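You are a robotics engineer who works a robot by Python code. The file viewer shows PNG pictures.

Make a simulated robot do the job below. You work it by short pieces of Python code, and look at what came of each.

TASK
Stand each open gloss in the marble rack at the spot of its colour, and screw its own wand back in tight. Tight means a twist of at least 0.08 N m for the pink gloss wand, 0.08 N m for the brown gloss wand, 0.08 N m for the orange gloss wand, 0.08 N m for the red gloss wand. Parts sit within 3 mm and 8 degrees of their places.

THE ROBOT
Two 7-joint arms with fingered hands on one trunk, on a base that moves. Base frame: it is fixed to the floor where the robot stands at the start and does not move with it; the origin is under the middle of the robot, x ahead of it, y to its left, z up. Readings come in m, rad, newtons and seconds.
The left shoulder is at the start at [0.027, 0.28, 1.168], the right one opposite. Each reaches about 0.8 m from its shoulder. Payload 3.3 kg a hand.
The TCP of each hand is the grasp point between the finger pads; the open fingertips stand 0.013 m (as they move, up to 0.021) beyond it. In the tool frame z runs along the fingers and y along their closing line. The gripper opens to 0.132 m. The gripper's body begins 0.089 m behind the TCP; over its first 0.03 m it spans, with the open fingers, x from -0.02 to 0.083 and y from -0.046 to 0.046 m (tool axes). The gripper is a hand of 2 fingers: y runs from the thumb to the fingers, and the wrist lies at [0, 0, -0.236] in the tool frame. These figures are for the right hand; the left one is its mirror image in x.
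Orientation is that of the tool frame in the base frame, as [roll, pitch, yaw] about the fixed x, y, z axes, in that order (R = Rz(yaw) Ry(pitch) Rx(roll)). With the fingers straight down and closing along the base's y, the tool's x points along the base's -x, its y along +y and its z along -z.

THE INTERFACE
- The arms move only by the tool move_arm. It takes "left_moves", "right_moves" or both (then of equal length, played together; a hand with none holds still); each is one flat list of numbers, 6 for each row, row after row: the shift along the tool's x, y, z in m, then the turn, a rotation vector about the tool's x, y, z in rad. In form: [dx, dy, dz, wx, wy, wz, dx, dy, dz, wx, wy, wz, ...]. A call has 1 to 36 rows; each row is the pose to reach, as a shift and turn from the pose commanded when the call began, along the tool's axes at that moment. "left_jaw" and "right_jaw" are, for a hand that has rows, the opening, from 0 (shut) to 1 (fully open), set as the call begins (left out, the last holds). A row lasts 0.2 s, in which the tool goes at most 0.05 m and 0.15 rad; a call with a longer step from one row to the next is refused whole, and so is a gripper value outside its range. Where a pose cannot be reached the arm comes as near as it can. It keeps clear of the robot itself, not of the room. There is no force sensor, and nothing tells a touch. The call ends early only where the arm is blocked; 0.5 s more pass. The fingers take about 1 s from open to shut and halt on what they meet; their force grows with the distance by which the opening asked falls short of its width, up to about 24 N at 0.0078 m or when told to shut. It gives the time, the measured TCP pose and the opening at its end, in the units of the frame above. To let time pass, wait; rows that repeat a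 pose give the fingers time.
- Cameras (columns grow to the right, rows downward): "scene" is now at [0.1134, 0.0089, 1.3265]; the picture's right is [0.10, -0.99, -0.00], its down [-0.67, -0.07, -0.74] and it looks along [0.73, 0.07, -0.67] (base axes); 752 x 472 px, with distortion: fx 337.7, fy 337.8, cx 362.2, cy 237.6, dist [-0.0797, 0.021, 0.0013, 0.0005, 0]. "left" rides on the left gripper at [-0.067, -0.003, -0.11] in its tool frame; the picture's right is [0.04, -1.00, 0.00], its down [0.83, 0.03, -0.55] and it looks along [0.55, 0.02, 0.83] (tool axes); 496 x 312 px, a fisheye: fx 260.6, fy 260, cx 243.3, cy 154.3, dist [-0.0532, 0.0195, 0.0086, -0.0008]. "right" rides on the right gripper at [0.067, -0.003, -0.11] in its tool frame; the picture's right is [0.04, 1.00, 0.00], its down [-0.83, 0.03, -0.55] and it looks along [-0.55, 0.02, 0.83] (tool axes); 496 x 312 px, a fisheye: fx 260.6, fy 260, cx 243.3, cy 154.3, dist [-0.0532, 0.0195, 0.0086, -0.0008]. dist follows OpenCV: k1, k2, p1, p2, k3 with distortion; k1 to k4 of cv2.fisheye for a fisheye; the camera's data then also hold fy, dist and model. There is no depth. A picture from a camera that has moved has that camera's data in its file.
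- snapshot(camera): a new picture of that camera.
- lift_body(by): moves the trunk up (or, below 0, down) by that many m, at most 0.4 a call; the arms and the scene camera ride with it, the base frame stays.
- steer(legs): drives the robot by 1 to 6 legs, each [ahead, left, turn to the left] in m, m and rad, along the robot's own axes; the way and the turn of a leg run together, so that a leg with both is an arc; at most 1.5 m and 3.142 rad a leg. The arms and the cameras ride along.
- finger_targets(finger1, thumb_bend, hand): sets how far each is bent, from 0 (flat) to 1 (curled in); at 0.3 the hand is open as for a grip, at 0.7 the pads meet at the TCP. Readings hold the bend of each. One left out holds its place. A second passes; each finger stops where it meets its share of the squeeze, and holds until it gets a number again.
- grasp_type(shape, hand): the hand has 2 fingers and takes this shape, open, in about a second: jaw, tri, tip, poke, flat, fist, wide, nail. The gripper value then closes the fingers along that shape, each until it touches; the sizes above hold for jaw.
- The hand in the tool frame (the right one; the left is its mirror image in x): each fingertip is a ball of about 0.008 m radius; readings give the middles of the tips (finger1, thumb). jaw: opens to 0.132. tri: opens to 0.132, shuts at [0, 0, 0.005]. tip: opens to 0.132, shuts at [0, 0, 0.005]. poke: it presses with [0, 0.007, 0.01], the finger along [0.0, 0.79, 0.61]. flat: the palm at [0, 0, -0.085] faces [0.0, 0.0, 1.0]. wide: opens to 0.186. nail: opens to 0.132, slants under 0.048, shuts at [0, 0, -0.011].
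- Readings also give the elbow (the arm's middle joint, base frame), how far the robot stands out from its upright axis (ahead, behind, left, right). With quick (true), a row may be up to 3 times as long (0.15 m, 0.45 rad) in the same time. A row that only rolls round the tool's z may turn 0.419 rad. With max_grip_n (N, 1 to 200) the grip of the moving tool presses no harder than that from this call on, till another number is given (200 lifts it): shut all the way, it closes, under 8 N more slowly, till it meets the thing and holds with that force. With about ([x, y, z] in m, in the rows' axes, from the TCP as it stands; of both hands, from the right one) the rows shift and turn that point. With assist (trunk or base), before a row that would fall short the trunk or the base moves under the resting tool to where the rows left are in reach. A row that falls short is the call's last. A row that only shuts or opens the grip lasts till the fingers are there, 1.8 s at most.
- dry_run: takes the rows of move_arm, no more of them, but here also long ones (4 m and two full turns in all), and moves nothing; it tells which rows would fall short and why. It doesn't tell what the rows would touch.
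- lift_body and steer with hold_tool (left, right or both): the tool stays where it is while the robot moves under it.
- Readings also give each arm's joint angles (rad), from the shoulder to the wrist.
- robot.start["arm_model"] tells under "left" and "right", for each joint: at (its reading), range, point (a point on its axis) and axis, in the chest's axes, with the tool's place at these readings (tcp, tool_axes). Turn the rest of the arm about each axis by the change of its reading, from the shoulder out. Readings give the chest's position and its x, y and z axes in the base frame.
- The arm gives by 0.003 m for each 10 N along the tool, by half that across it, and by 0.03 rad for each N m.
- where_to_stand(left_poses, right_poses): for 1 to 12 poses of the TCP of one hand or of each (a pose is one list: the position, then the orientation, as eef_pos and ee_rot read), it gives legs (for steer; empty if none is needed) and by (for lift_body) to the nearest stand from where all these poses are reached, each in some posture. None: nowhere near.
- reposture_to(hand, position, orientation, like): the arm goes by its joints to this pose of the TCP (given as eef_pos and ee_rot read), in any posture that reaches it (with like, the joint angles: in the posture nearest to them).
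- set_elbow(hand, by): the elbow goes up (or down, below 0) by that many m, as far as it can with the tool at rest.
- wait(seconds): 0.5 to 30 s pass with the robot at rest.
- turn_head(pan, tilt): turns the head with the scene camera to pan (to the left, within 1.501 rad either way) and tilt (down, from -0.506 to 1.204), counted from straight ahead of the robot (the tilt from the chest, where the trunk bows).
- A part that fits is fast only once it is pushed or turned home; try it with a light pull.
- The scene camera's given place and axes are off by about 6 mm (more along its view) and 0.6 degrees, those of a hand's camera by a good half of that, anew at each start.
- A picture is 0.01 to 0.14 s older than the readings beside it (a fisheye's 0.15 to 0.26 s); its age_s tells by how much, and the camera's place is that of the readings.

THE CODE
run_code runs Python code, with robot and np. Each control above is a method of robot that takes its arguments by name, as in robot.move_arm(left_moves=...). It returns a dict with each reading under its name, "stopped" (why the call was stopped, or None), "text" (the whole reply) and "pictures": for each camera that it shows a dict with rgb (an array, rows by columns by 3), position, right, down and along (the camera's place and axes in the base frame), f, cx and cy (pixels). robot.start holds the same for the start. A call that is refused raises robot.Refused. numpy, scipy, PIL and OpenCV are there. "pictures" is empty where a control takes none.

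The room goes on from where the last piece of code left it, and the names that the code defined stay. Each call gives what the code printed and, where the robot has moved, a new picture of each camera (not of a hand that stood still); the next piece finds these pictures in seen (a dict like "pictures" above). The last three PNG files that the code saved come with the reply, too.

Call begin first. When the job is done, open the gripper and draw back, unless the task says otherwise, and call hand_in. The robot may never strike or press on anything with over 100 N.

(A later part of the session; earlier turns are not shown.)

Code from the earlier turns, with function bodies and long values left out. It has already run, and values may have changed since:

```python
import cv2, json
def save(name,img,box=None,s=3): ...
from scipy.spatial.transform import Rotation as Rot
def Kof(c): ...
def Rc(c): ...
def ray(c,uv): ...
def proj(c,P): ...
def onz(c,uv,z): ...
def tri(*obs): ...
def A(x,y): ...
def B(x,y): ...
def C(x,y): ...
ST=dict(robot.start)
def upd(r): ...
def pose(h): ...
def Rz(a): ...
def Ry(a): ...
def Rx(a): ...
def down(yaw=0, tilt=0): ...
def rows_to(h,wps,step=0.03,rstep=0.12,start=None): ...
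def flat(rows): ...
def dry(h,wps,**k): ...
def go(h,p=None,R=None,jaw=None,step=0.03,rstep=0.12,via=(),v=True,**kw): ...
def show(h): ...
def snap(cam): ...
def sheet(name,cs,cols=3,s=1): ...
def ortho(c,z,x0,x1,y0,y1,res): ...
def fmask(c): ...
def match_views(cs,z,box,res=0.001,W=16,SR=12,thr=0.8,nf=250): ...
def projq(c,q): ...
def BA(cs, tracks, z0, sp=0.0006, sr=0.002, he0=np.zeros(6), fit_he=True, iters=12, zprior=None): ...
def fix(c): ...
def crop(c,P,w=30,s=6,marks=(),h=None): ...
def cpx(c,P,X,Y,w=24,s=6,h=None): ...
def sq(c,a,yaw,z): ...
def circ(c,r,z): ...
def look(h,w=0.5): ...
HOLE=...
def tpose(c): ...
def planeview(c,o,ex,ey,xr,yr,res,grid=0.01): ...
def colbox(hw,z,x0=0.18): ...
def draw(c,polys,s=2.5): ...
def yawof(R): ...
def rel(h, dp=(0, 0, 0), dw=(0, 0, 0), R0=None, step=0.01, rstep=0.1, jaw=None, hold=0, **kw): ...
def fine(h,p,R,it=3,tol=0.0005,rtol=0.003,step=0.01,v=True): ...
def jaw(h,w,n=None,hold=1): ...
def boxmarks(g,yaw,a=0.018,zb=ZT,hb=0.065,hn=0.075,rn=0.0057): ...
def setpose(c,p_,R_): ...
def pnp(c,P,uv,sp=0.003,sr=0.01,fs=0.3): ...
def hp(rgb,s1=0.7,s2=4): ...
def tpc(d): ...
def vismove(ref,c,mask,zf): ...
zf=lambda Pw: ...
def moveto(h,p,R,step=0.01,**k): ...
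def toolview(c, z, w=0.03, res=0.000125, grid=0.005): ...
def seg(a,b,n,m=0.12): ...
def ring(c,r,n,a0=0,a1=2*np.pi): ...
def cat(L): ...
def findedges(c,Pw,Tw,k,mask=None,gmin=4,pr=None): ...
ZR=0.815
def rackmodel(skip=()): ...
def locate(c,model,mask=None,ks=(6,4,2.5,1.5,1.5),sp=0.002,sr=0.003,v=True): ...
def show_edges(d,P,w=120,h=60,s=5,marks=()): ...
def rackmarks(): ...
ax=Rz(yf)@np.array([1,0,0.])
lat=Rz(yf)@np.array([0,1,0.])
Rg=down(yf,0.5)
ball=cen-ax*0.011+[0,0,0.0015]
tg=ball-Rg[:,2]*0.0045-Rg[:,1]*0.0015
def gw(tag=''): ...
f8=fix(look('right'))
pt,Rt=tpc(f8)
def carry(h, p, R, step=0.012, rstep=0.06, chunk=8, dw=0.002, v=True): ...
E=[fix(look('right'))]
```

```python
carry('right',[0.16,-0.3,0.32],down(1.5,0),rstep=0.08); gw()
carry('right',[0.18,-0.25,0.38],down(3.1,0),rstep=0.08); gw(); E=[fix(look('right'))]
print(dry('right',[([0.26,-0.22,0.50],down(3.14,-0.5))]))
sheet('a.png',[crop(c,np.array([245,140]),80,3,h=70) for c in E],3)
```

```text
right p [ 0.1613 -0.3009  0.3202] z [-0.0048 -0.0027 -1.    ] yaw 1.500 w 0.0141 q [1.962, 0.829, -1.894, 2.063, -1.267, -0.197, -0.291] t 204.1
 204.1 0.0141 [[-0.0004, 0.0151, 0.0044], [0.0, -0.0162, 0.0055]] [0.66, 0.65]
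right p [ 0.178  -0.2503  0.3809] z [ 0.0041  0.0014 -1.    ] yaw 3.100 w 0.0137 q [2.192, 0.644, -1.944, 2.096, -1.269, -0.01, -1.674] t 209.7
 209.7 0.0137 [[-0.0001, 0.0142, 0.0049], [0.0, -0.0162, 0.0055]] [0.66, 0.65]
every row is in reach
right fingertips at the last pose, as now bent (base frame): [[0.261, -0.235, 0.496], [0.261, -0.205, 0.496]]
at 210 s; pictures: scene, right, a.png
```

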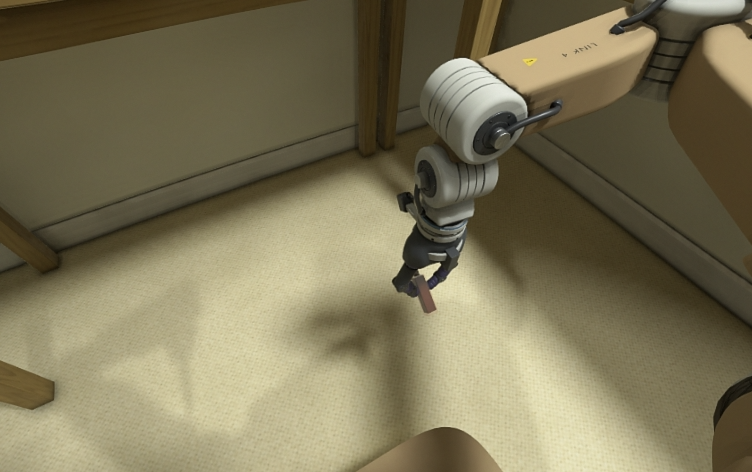

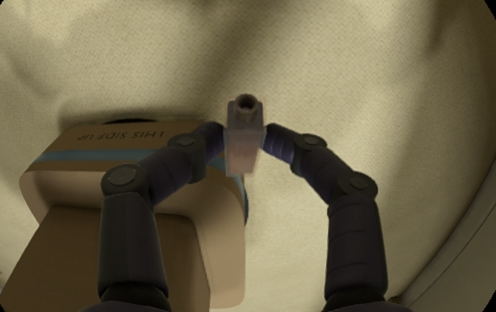

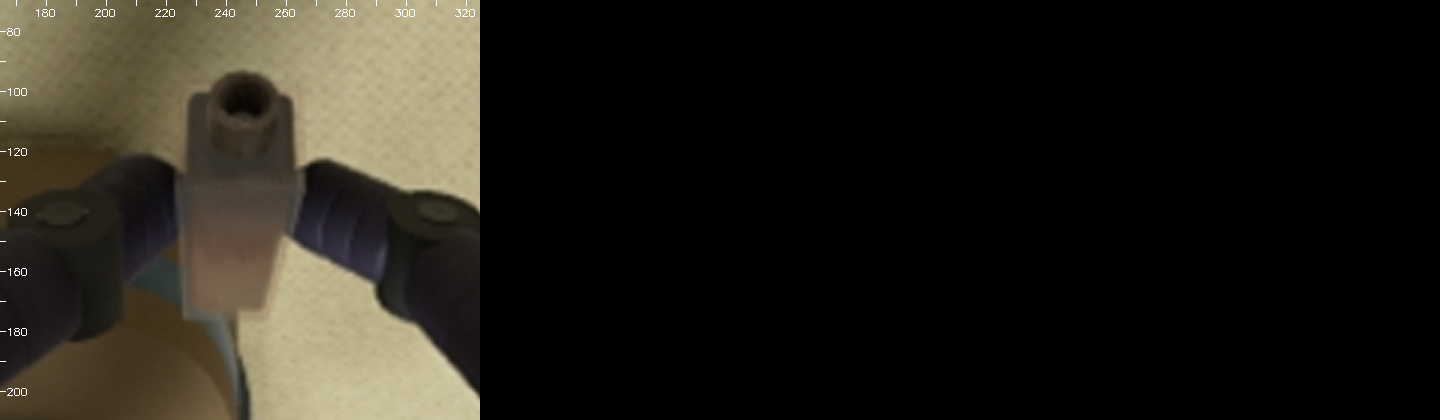

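```python
carry('right',[0.30,-0.22,0.50],down(np.pi,-0.9)); gw(); E=[fix(look('right'))]
for b_ in (0.17,0.17,0.16):
    r=upd(robot.lift_body(by=b_)); gw(); show('right'); E.append(fix(look('right')))
    if abs(ST['right_gripper_width']-0.0137)>0.002: break
show('left'); print(ST['trunk travel left (down, up)'],ST['robot x, y, heading'])
upd(robot.turn_head(pan=0.0,tilt=0.75))
sheet('a.png',[crop(c,np.array([245,140]),80,3,h=70) for c in E],2)
```

```text
right p [ 0.2972 -0.2207  0.5005] z [ 0.7858  0.0026 -0.6185] yaw -3.140 w 0.0137 q [2.545, 0.311, -2.239, 2.431, -1.318, -0.826, -1.004] t 214.8
 214.8 0.0137 [[-0.0001, 0.0142, 0.0049], [0.0, -0.0162, 0.0055]] [0.66, 0.65]
 218.1 0.0137 [[-0.0001, 0.0142, 0.0049], [0.0, -0.0162, 0.0055]] [0.66, 0.65]
right p [ 0.2966 -0.2212  0.6695] z [ 0.7845  0.0055 -0.62  ] yaw -3.135 w 0.0137 q [1.955, 0.576, -1.772, 2.215, -1.463, -0.862, -1.491] t 218.1
 221.3 0.0137 [[-0.0001, 0.0142, 0.0049], [0.0, -0.0162, 0.0055]] [0.66, 0.65]
right p [ 0.2983 -0.2209  0.8398] z [ 0.7864  0.005  -0.6177] yaw -3.137 w 0.0137 q [1.593, 0.625, -1.496, 2.068, -1.452, -0.922, -1.792] t 221.3
 224.3 0.0137 [[-0.0001, 0.0142, 0.0049], [0.0, -0.0162, 0.0055]] [0.66, 0.65]
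right p [ 0.2993 -0.2219  0.999 ] z [ 0.7876  0.0062 -0.6161] yaw -3.136 w 0.0137 q [1.431, 0.628, -1.356, 2.0, -1.445, -0.948, -1.937] t 224.3
left p [0.1469 0.2795 1.0425] z [ 0.0006 -0.007  -1.    ] yaw 1.575 w 0.1319 q [2.182, 0.642, -1.916, 1.845, -1.464, 0.452, -0.421] t 224.8
[-0.501, 0.259] [-0.2349, -0.0014, 0.0]
at 226 s; pictures: scene, right, left, a.png
```

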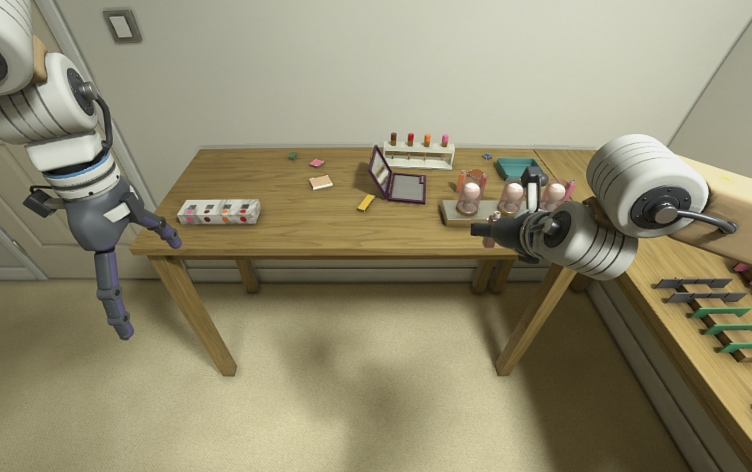

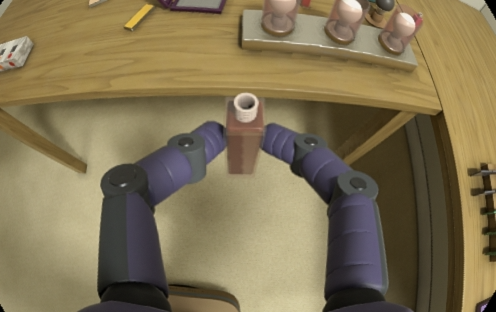

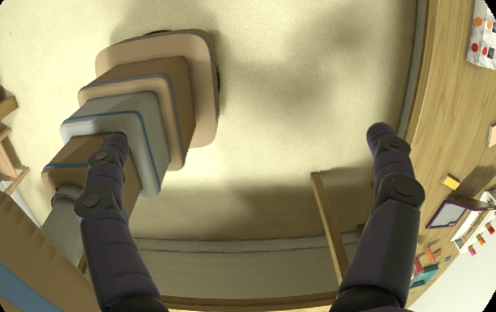

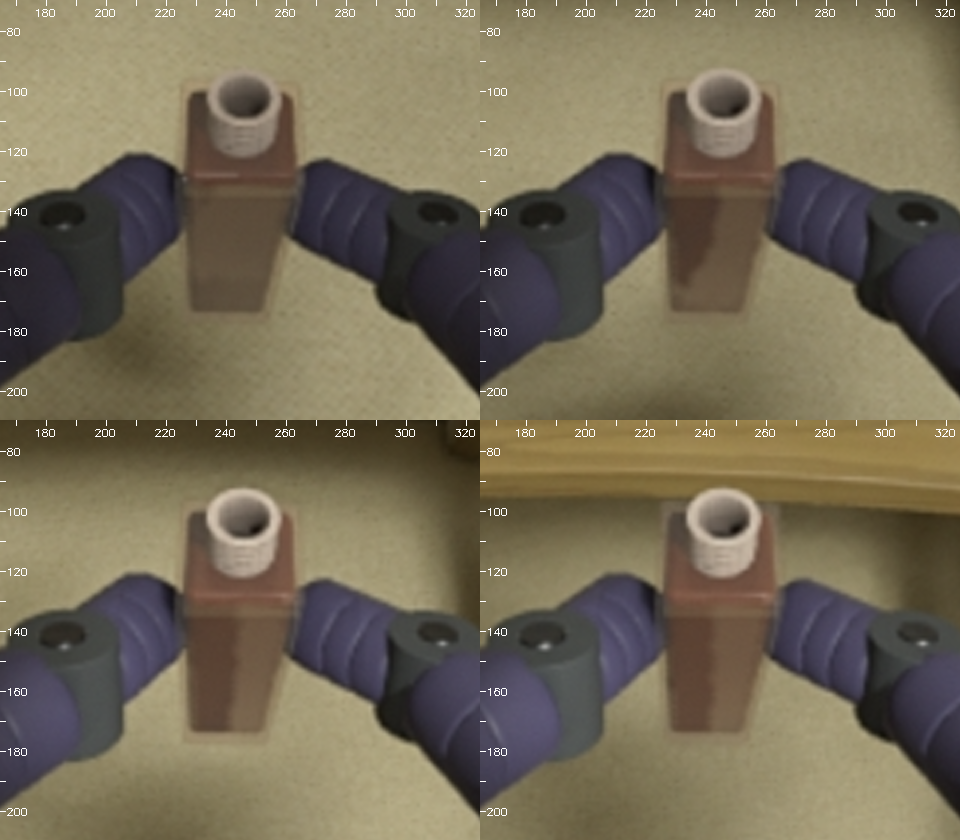

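```python
r=upd(robot.steer(legs=[[0.32,0.25,0]])); gw()
r=upd(robot.steer(legs=[[0,0.37,0]])); gw(); show('right'); show('left'); print(ST['robot x, y, heading'])
h=HOLE['brown']
print(dry('right',[([h[0],h[1],0.89],down(np.pi,-0.95)),([h[0],h[1],0.83],down(np.pi,-0.95))]))
print(dry('left',[([0.55,0.7,1.0],down(1.57,0)),([0.60,0.58,0.87],down(1.57,-0.7))]))
```

```text
229.5 0.0137 [[-0.0001, 0.0142, 0.0049], [0.0, -0.0162, 0.0055]] [0.66, 0.65]
 232.2 0.0137 [[-0.0001, 0.0142, 0.0049], [0.0, -0.0162, 0.0055]] [0.66, 0.65]
right p [0.6235 0.3901 0.9998] z [ 0.7858 -0.0016 -0.6185] yaw 3.139 w 0.0137 q [1.435, 0.623, -1.356, 2.0, -1.452, -0.944, -1.929] t 232.2
left p [0.4749 0.8911 1.0427] z [-0.0006 -0.005  -1.    ] yaw 1.568 w 0.1319 q [2.182, 0.642, -1.916, 1.845, -1.464, 0.454, -0.421] t 232.2
[0.0913, 0.6113, -0.009]
every row is in reach
right fingertips at the last pose, as now bent (base frame): [[0.604, 0.412, 0.828], [0.604, 0.442, 0.828]]
every row is in reach
left fingertips at the last pose, as now bent (base frame): [[0.526, 0.577, 0.865], [0.675, 0.577, 0.866]]
at 232 s; pictures: scene, right, left
```

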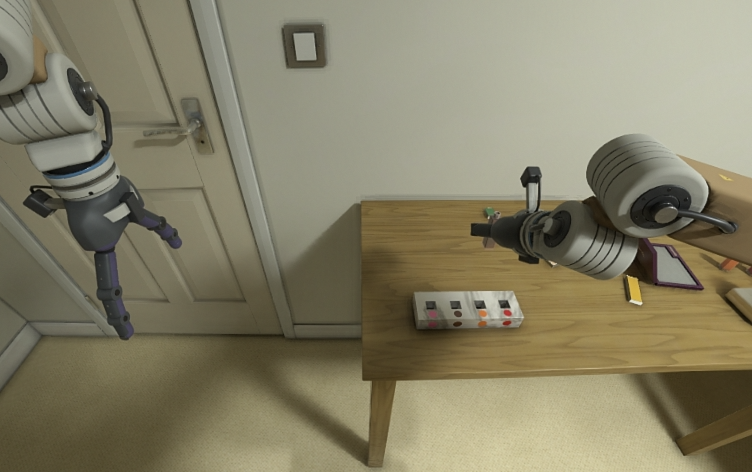

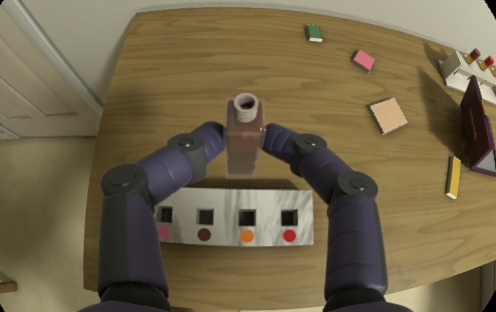

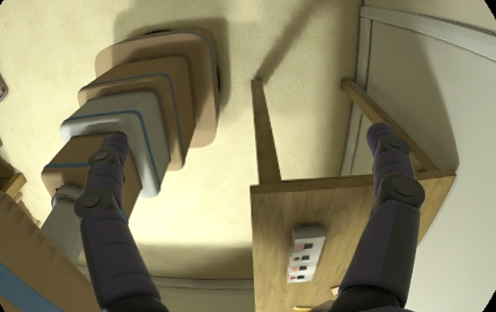

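```python
carry('right',[h[0]-0.004,h[1],0.89],down(np.pi,-0.95)); gw()
go('left',[0.56,0.72,1.0],down(1.57,0)); go('left',[0.60,0.575,0.865],down(1.57,-0.7))
def fm(c,kind):
    m=np.ones((312,496),np.uint8)*255
    if c['cam']=='left': return fmask(c)
    cv2.fillPoly(m,[np.array([[195,117],[228,117],[228,155],[165,205],[180,312],[90,312],[97,170]]),np.array([[260,117],[290,120],[380,172],[392,312],[315,312],[325,205],[260,150]])],0)
    return m
cR=fix(look('right')); cL=fix(snap('left'))
cR=locate(cR,rackmodel(),fm(cR,0)); cL=locate(cL,rackmodel(),fm(cL,0))
save('a.png',show_edges(cR,np.array([245,170]),120,95,5,rackmarks()),None,1)
save('b.png',show_edges(cL,h+[0,0,0.03],100,95,5,rackmarks())[::-1,::-1].copy(),None,1)
```

```text
right p [0.5957 0.4235 0.8919] z [ 0.8134 -0.0032 -0.5817] yaw 3.140 w 0.0137 q [1.33, 0.56, -1.785, 1.953, -0.798, -1.236, -2.192] t 235.6
 235.6 0.0137 [[-0.0001, 0.0142, 0.0049], [0.0, -0.0162, 0.0055]] [0.66, 0.65]
left p [0.5576 0.7227 1.0003] z [ 0.0026 -0.002  -1.    ] yaw 1.568 w 0.1319 q [2.042, -0.037, -2.126, 1.155, -1.223, 0.634, -0.389] t 238.3
left p [0.6023 0.5739 0.8624] z [-0.0051 -0.6404 -0.768 ] yaw 1.568 w 0.1319 q [1.447, -0.058, -1.984, 0.667, -0.585, 0.648, -0.497] t 240.3
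locate: n 115 med 0.26 corr [-0.1683 -0.9536 -1.4549 -0.7587  0.2272 -1.3549]
locate: n 278 med 0.27 corr [-0.4485 -1.0811 -0.0491 -1.9738  0.2302  1.8765]
at 241 s; pictures: scene, right, left, a.png, b.png
```

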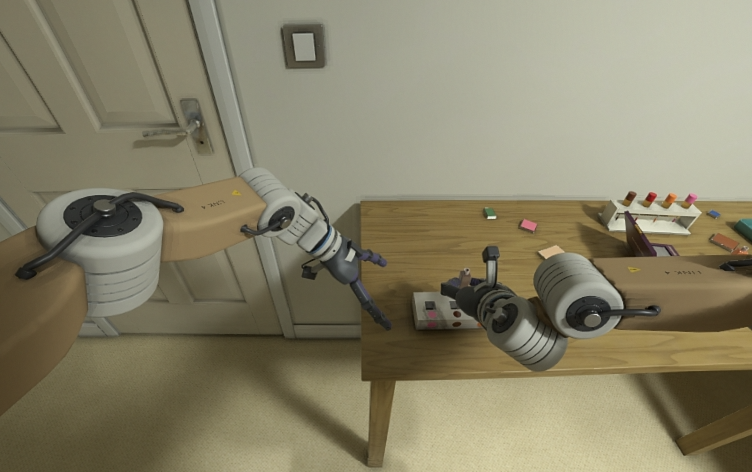

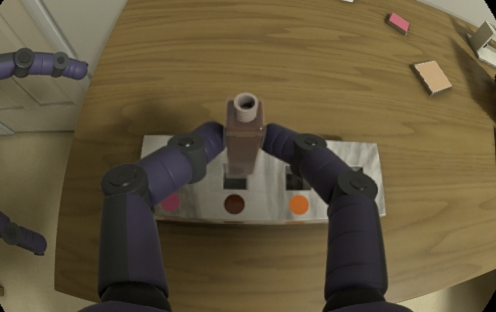

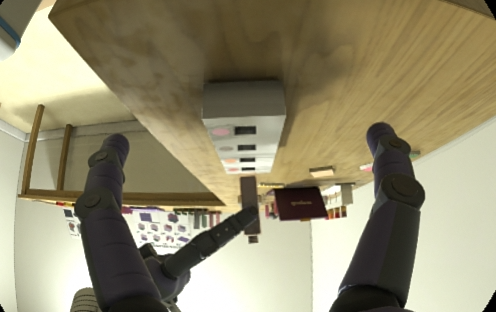

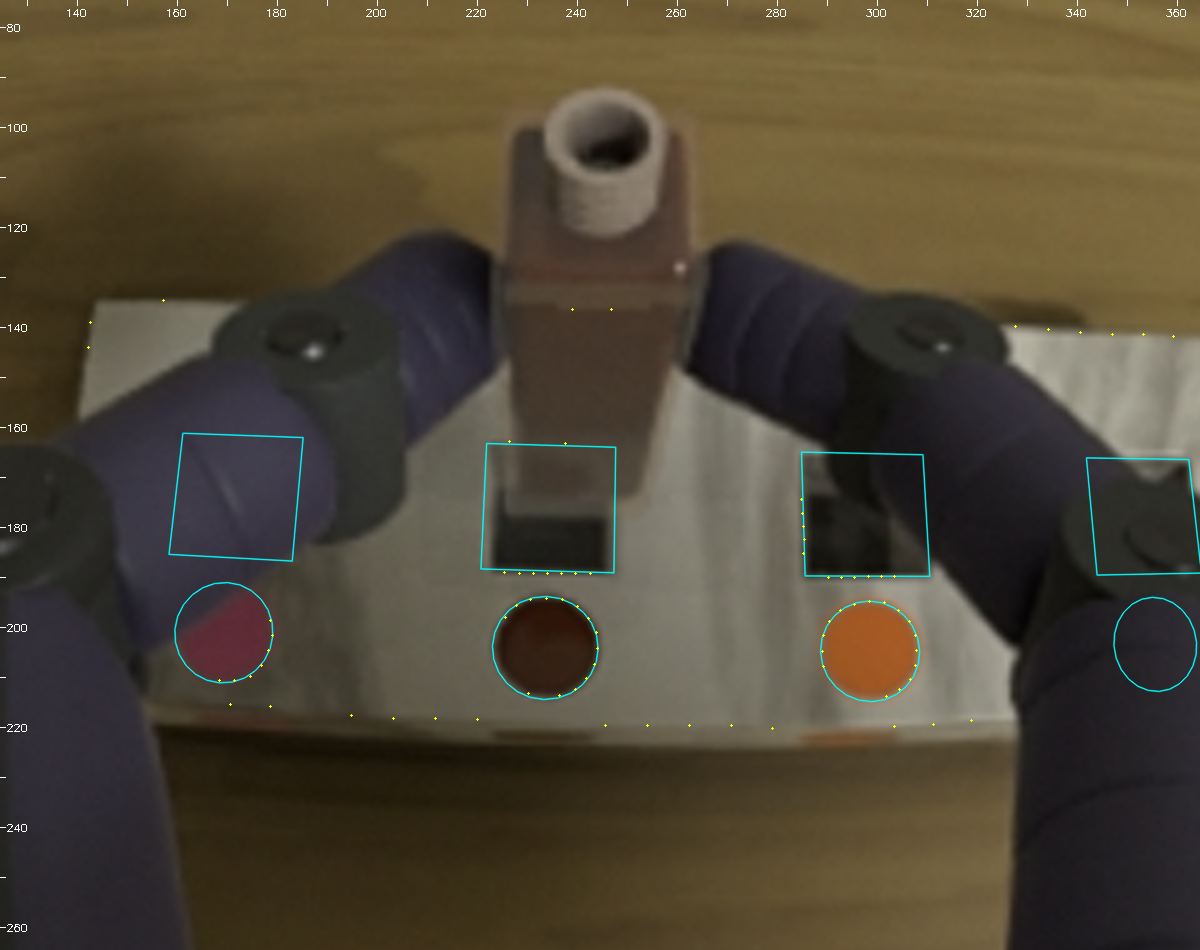

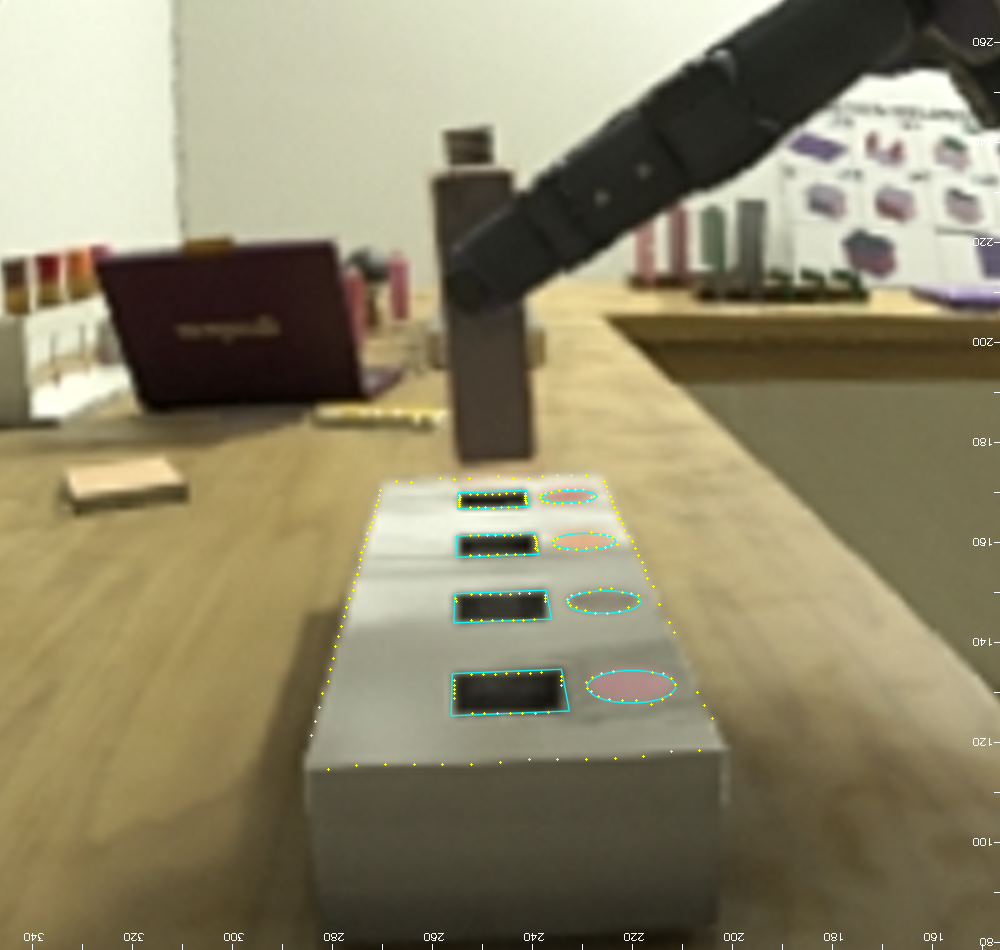

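```python
X=np.array([1.,0,0]);Y=np.array([0,1.,0]);Z=np.array([0,0,1.])
def enh(im,g=0.7):
    lo,hi=np.percentile(im,[0.5,99.5]); return (np.clip((im-lo)/(hi-lo),0,1)**g*255).astype(np.uint8)
def sideview(c,o,yoff,zr=(-0.105,0.012),res=0.000125,w=0.025):
    # left camera looking along -y: picture right = -x, down = -z ; origin o
    return planeview(dict(c,rgb=c['rgb']),o+Y*yoff,-X,-Z,(-w,w),zr,res,0.005)
def topview(c,o,z,w=0.025,res=0.000125):
    return planeview(c,np.array([o[0],o[1],z]),-Y,-X,(-w,w),(-w,w),res,0.005)
a=sideview(cL,h,0.006,(-0.115,0.035),res=0.000125)
b_=np.vstack([topview(cR,h,z) for z in (0.9205,0.9105,0.847)])
save('a.png',np.hstack([a[:1200],b_[:1200]]),None,1)
print(tpc(cR))
```

```text
(array([0.5951, 0.4227, 0.8894]), array([[ 0.5837,  0.002 ,  0.812 ],
       [ 0.0023, -1.    ,  0.0008],
       [ 0.812 ,  0.0014, -0.5837]]))
at 241 s; pictures: a.png
```

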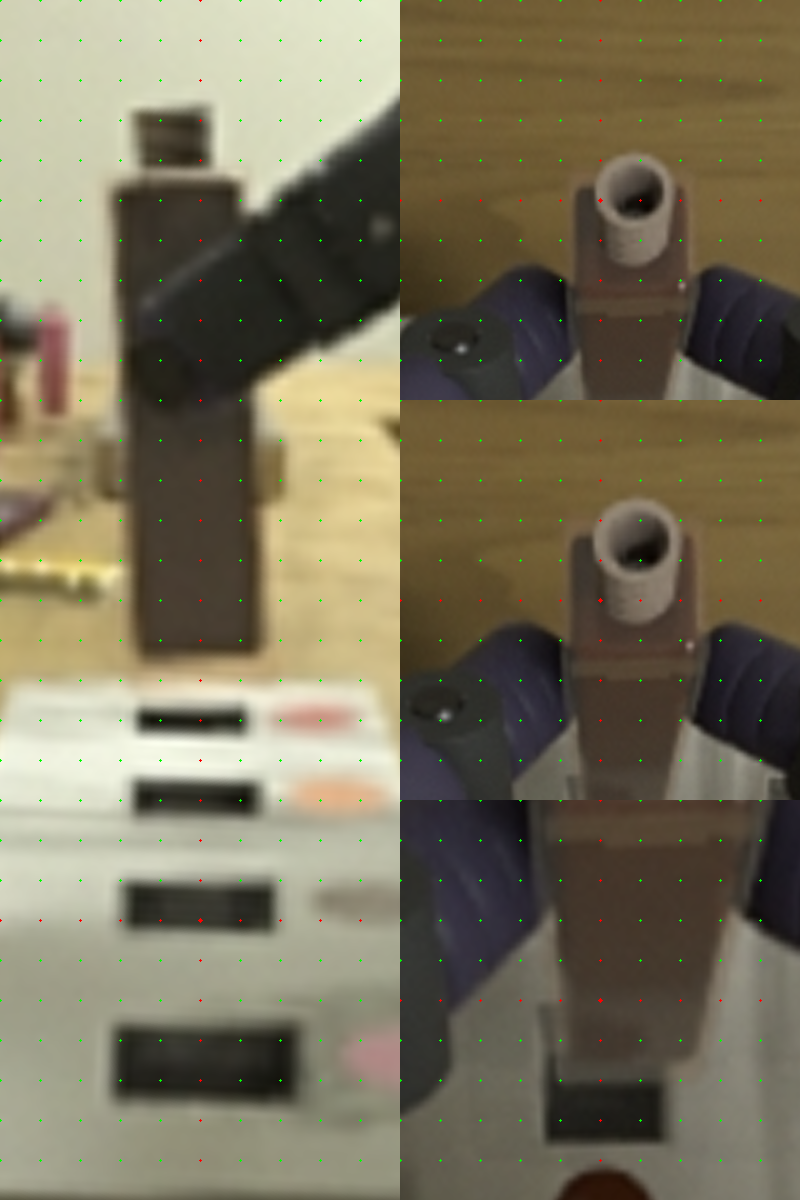

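```python
pt,Rt=tpc(cR)
rel('right',[-0.0021,0.0043,-0.022],[0,-0.054,0],Rt,step=0.005)
def both(hh,zb,skip=(),yoff=0.009,name='a.png',zr=(-0.09,0.01)):
    global cR,cL
    cR=fix(look('right')); cL=fix(snap('left'))
    cR=locate(cR,rackmodel(skip),fm(cR,0)); cL=locate(cL,rackmodel(skip),fm(cL,0))
    a=sideview(cL,hh,yoff,zr)[:800]; a=np.vstack([a,np.zeros((800-len(a),a.shape[1],3),np.uint8)])
    T=[topview(cR,hh,z)[:400,:400] for z in (zb+0.073,zb+0.064,zb,ZR)]
    save(name,np.hstack([a,np.vstack(T[:2]),np.vstack(T[2:])]),None,1.2); print(tpc(cR)[0],ST['right_gripper_width'])
both(h,0.821)
```

```text
locate: n 125 med 0.21 corr [ 0.1988 -0.2103 -1.0355 -0.486   0.9821 -0.8262]
locate: n 238 med 0.27 corr [-0.5951 -1.2842  0.1784 -1.0748  0.8579  1.3019]
[0.5936 0.4291 0.8678] 0.0137
at 243 s; pictures: scene, right, a.png
```

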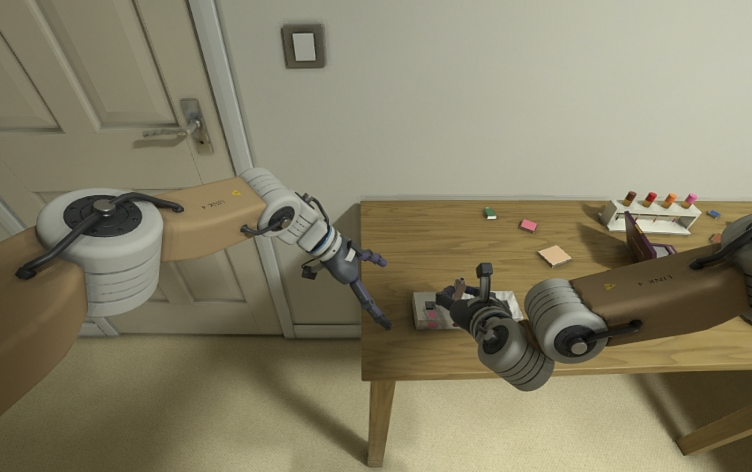

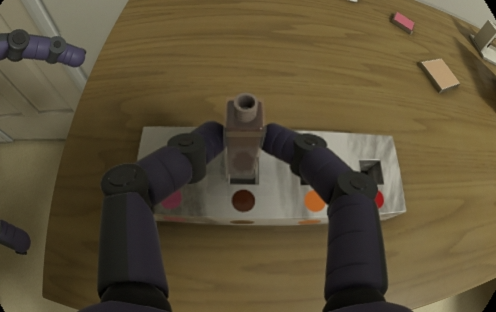

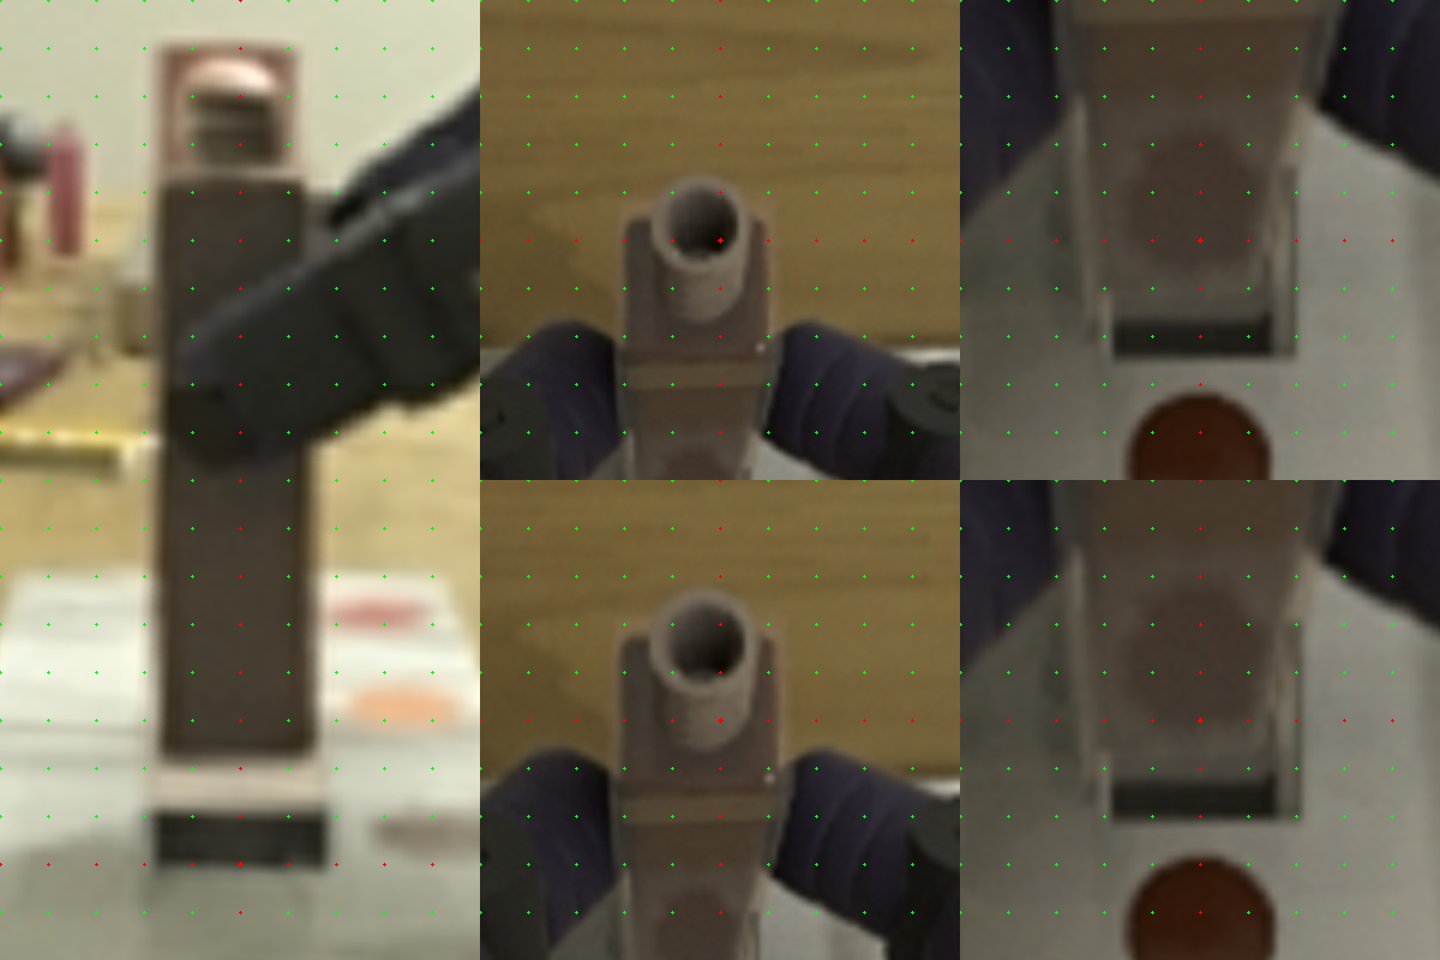

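```python
pt,Rt=tpc(cR)
rel('right',[-0.0002,-0.002,-0.003],[0,-0.005,0],Rt,step=0.002)
both(h,0.818)
```

```text
locate: n 125 med 0.23 corr [-0.1367 -0.5712 -1.4527 -0.8269  2.052  -2.0772]
locate: n 236 med 0.27 corr [-0.7515 -1.0804  0.3301 -0.6129  1.6706  0.5513]
[0.5926 0.4276 0.8643] 0.0137
at 244 s; pictures: scene, right, a.png
```

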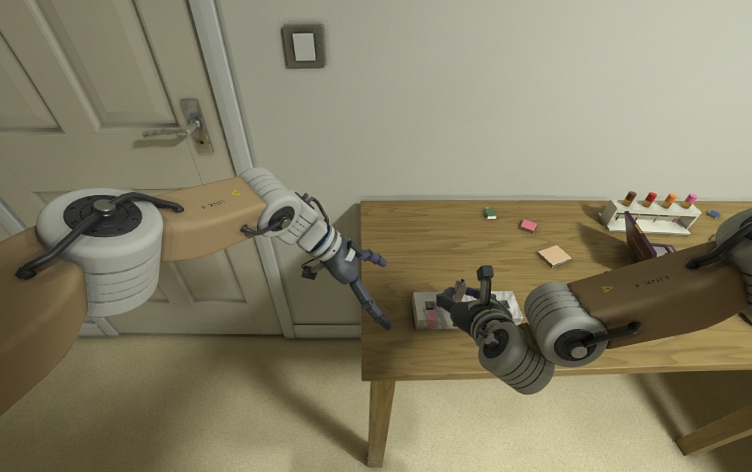

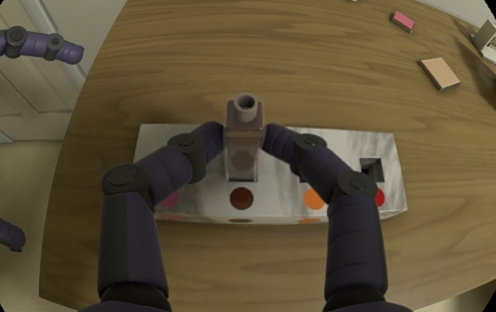

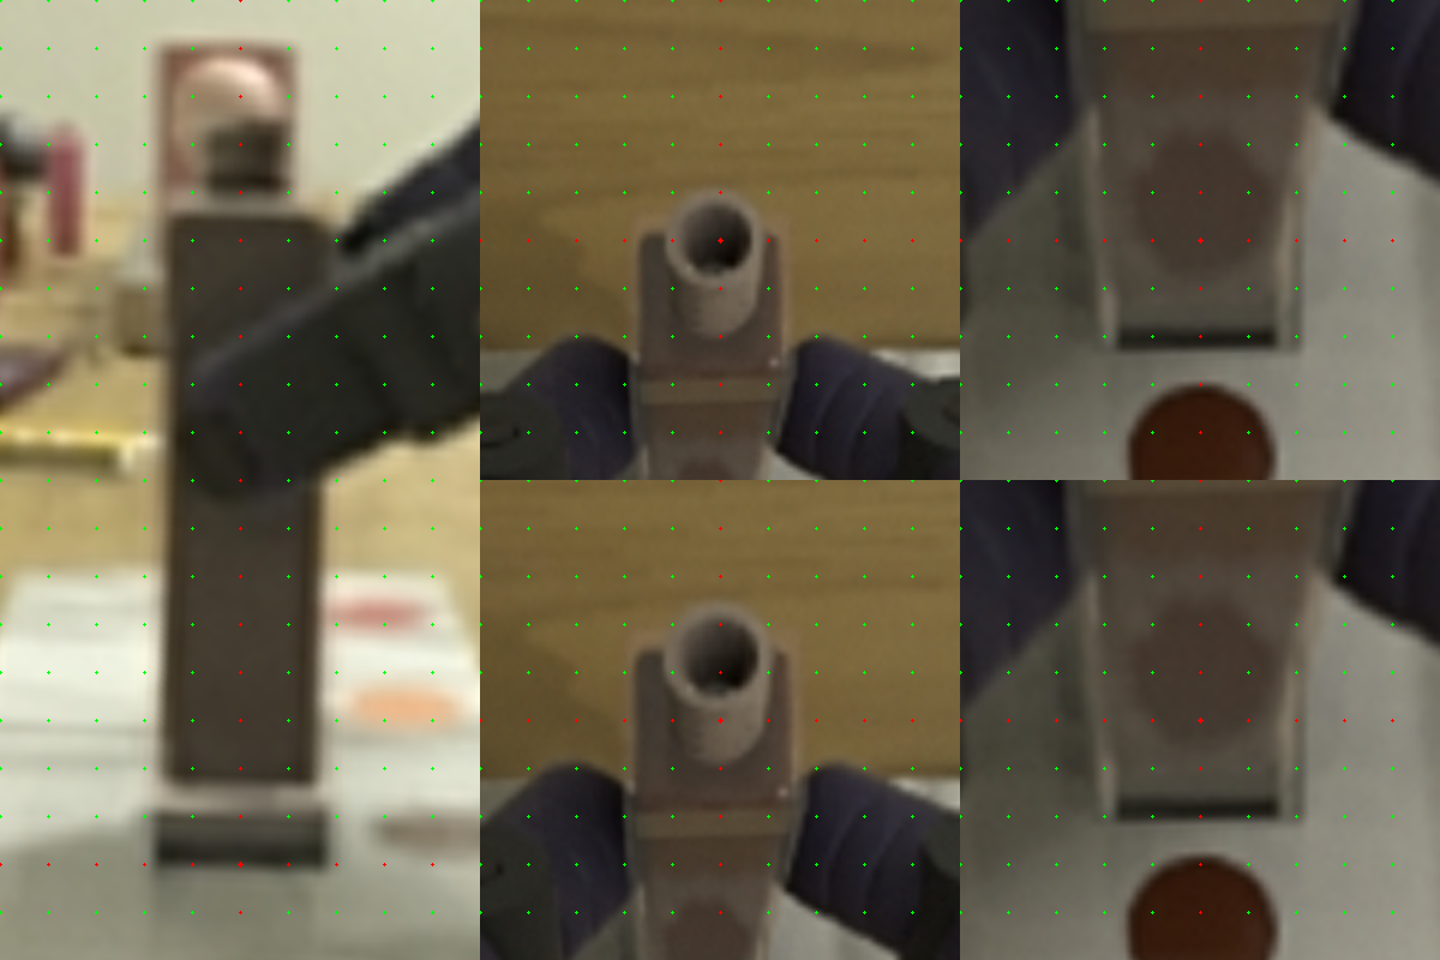

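```python
pt,Rt=tpc(cR)
rel('right',[0.0002,-0.0006,-0.001],[0,0,0],Rt,step=0.002)
rel('right',[0.0,0,-0.006],[0,0,0],Rt,step=0.002)
both(h,0.811)
```

```text
locate: n 133 med 0.18 corr [-0.619  -0.0215 -2.2854 -1.2988  2.1843 -0.7886]
locate: n 250 med 0.31 corr [-0.5297 -1.2447  0.2622 -0.3965  0.9515  0.2417]
[0.5941 0.4272 0.8571] 0.0137
at 246 s; pictures: scene, right, a.png
```

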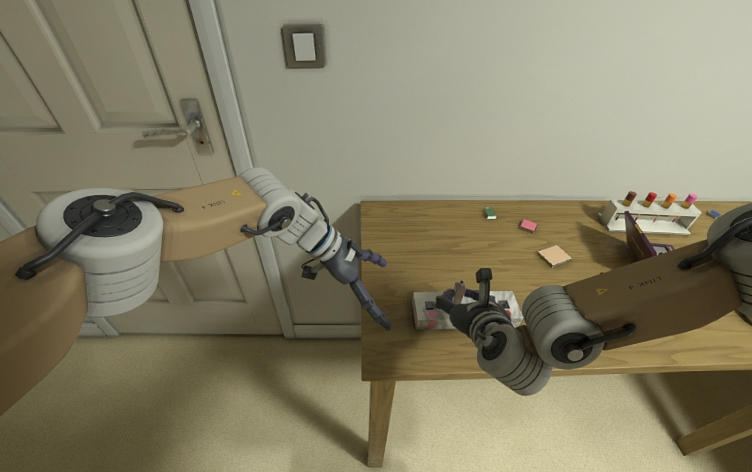

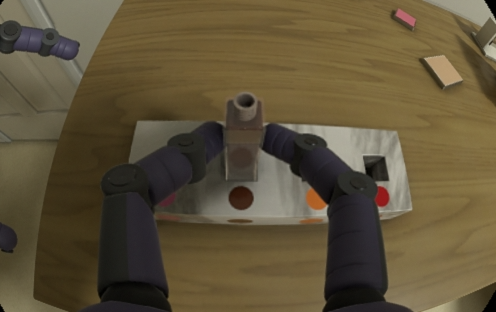

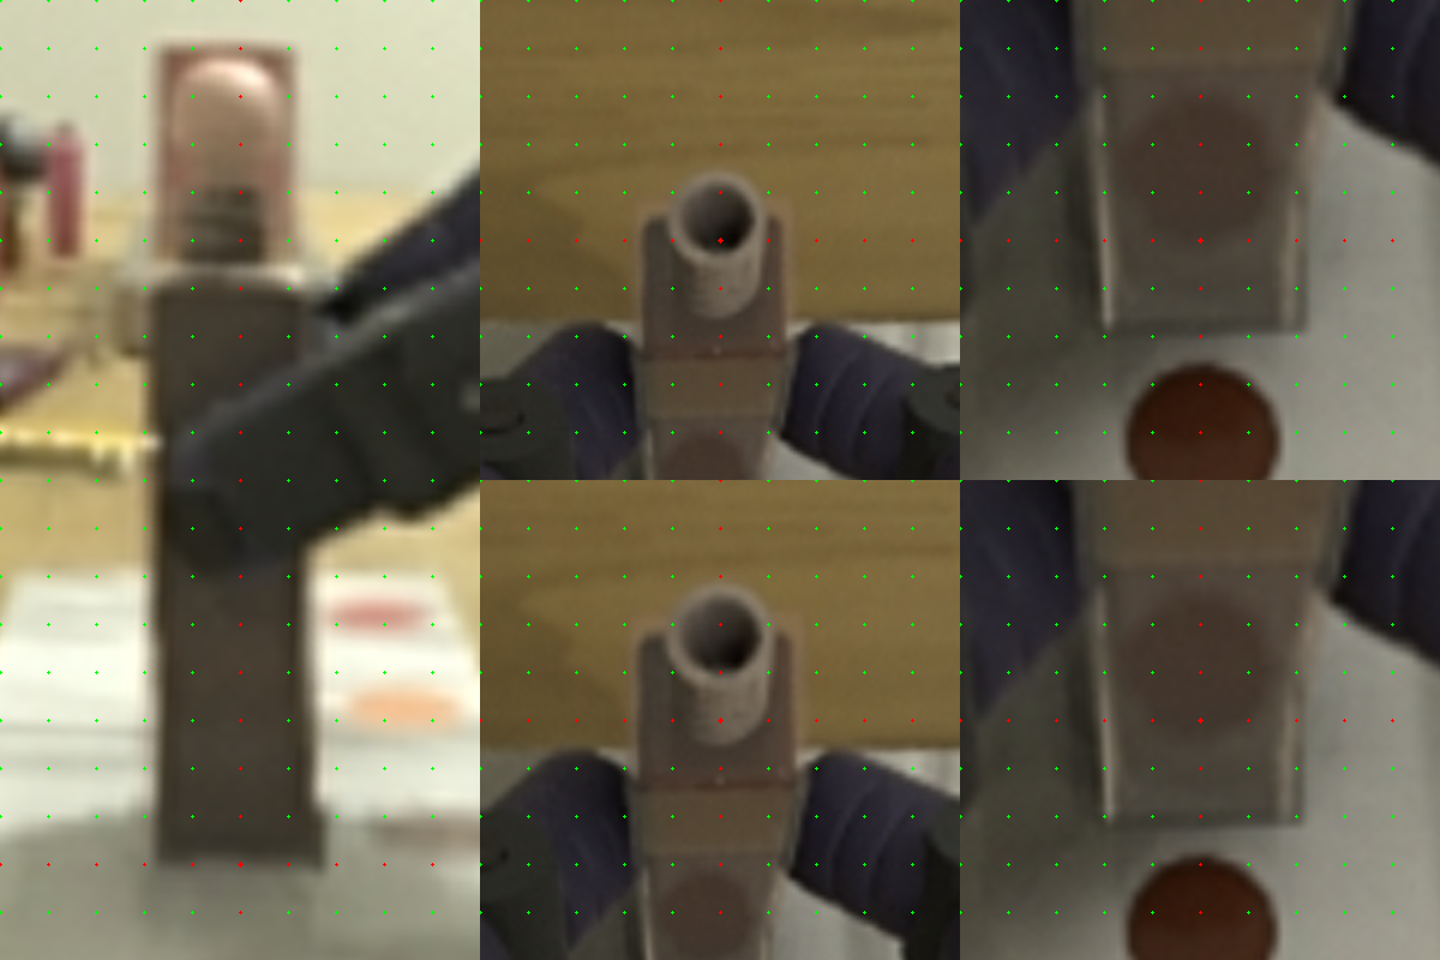

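```python
pt,Rt=tpc(cR)
rel('right',[-0.0008,0,-0.019],[0,0,0],Rt,step=0.003)
both(h,0.793)
```

```text
locate: n 163 med 0.18 corr [ 0.4333  0.196  -3.5235 -0.8768  1.8486 -0.5723]
locate: n 213 med 0.34 corr [-0.6582 -1.1299  0.6531  0.5432  1.3753 -0.4277]
[0.5929 0.4277 0.8385] 0.0137
at 249 s; pictures: scene, right, a.png
```

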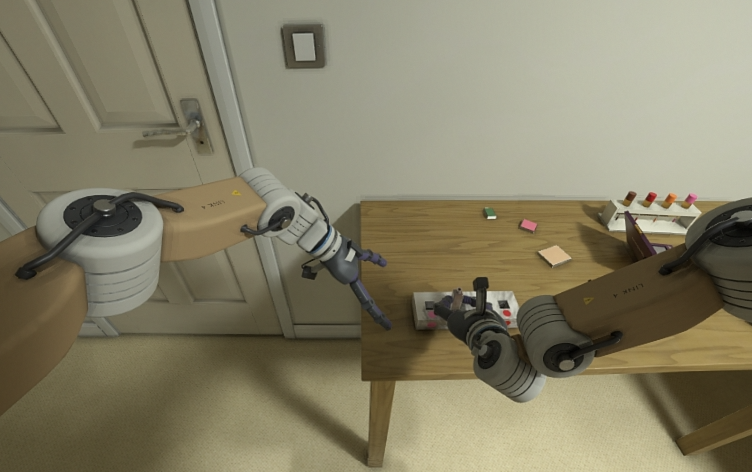

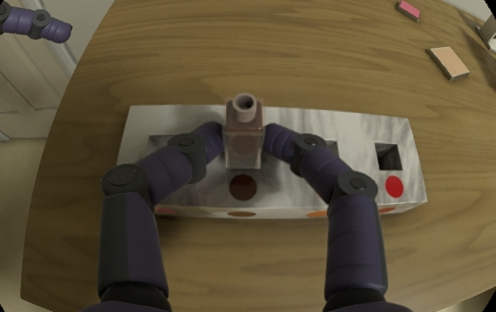

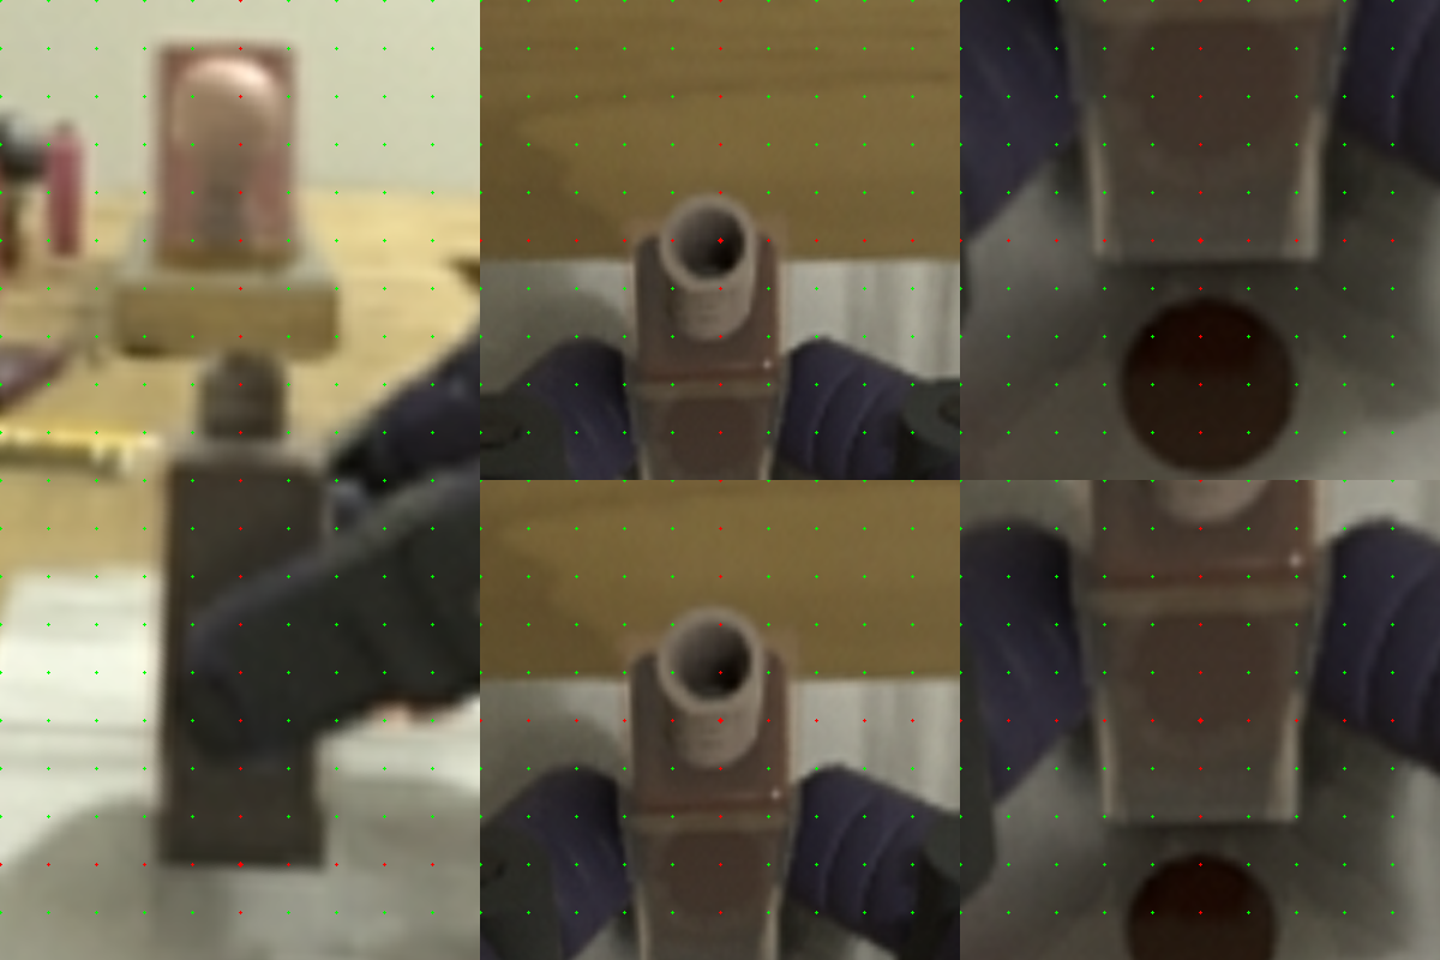

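```python
pt,Rt=tpc(cR)
rel('right',[0.0003,-0.0005,-0.003],[0,0,0],Rt,step=0.0015)
both(h,0.790,name='a.png')
jaw('right',0.032)
both(h,0.790,name='b.png')
```

```text
locate: n 164 med 0.17 corr [ 1.3297  1.4596 -1.959  -0.0341  2.076  -0.0934]
locate: n 210 med 0.38 corr [-0.7577 -0.1229  0.655  -0.839   0.8615 -0.4317]
[0.5933 0.4271 0.837 ] 0.0137
width 0.0313 [[0.0, 0.0233, 0.0057], [0.0, -0.0253, 0.0051]]
locate: n 154 med 0.18 corr [-0.2961 -0.8221 -2.2894 -1.3489  1.2714 -0.7   ]
locate: n 228 med 0.33 corr [-0.6264  0.2385  0.9085 -0.6407  0.5897  0.1228]
[0.5931 0.4267 0.8357] 0.0318
at 251 s; pictures: scene, right, a.png, b.png
```

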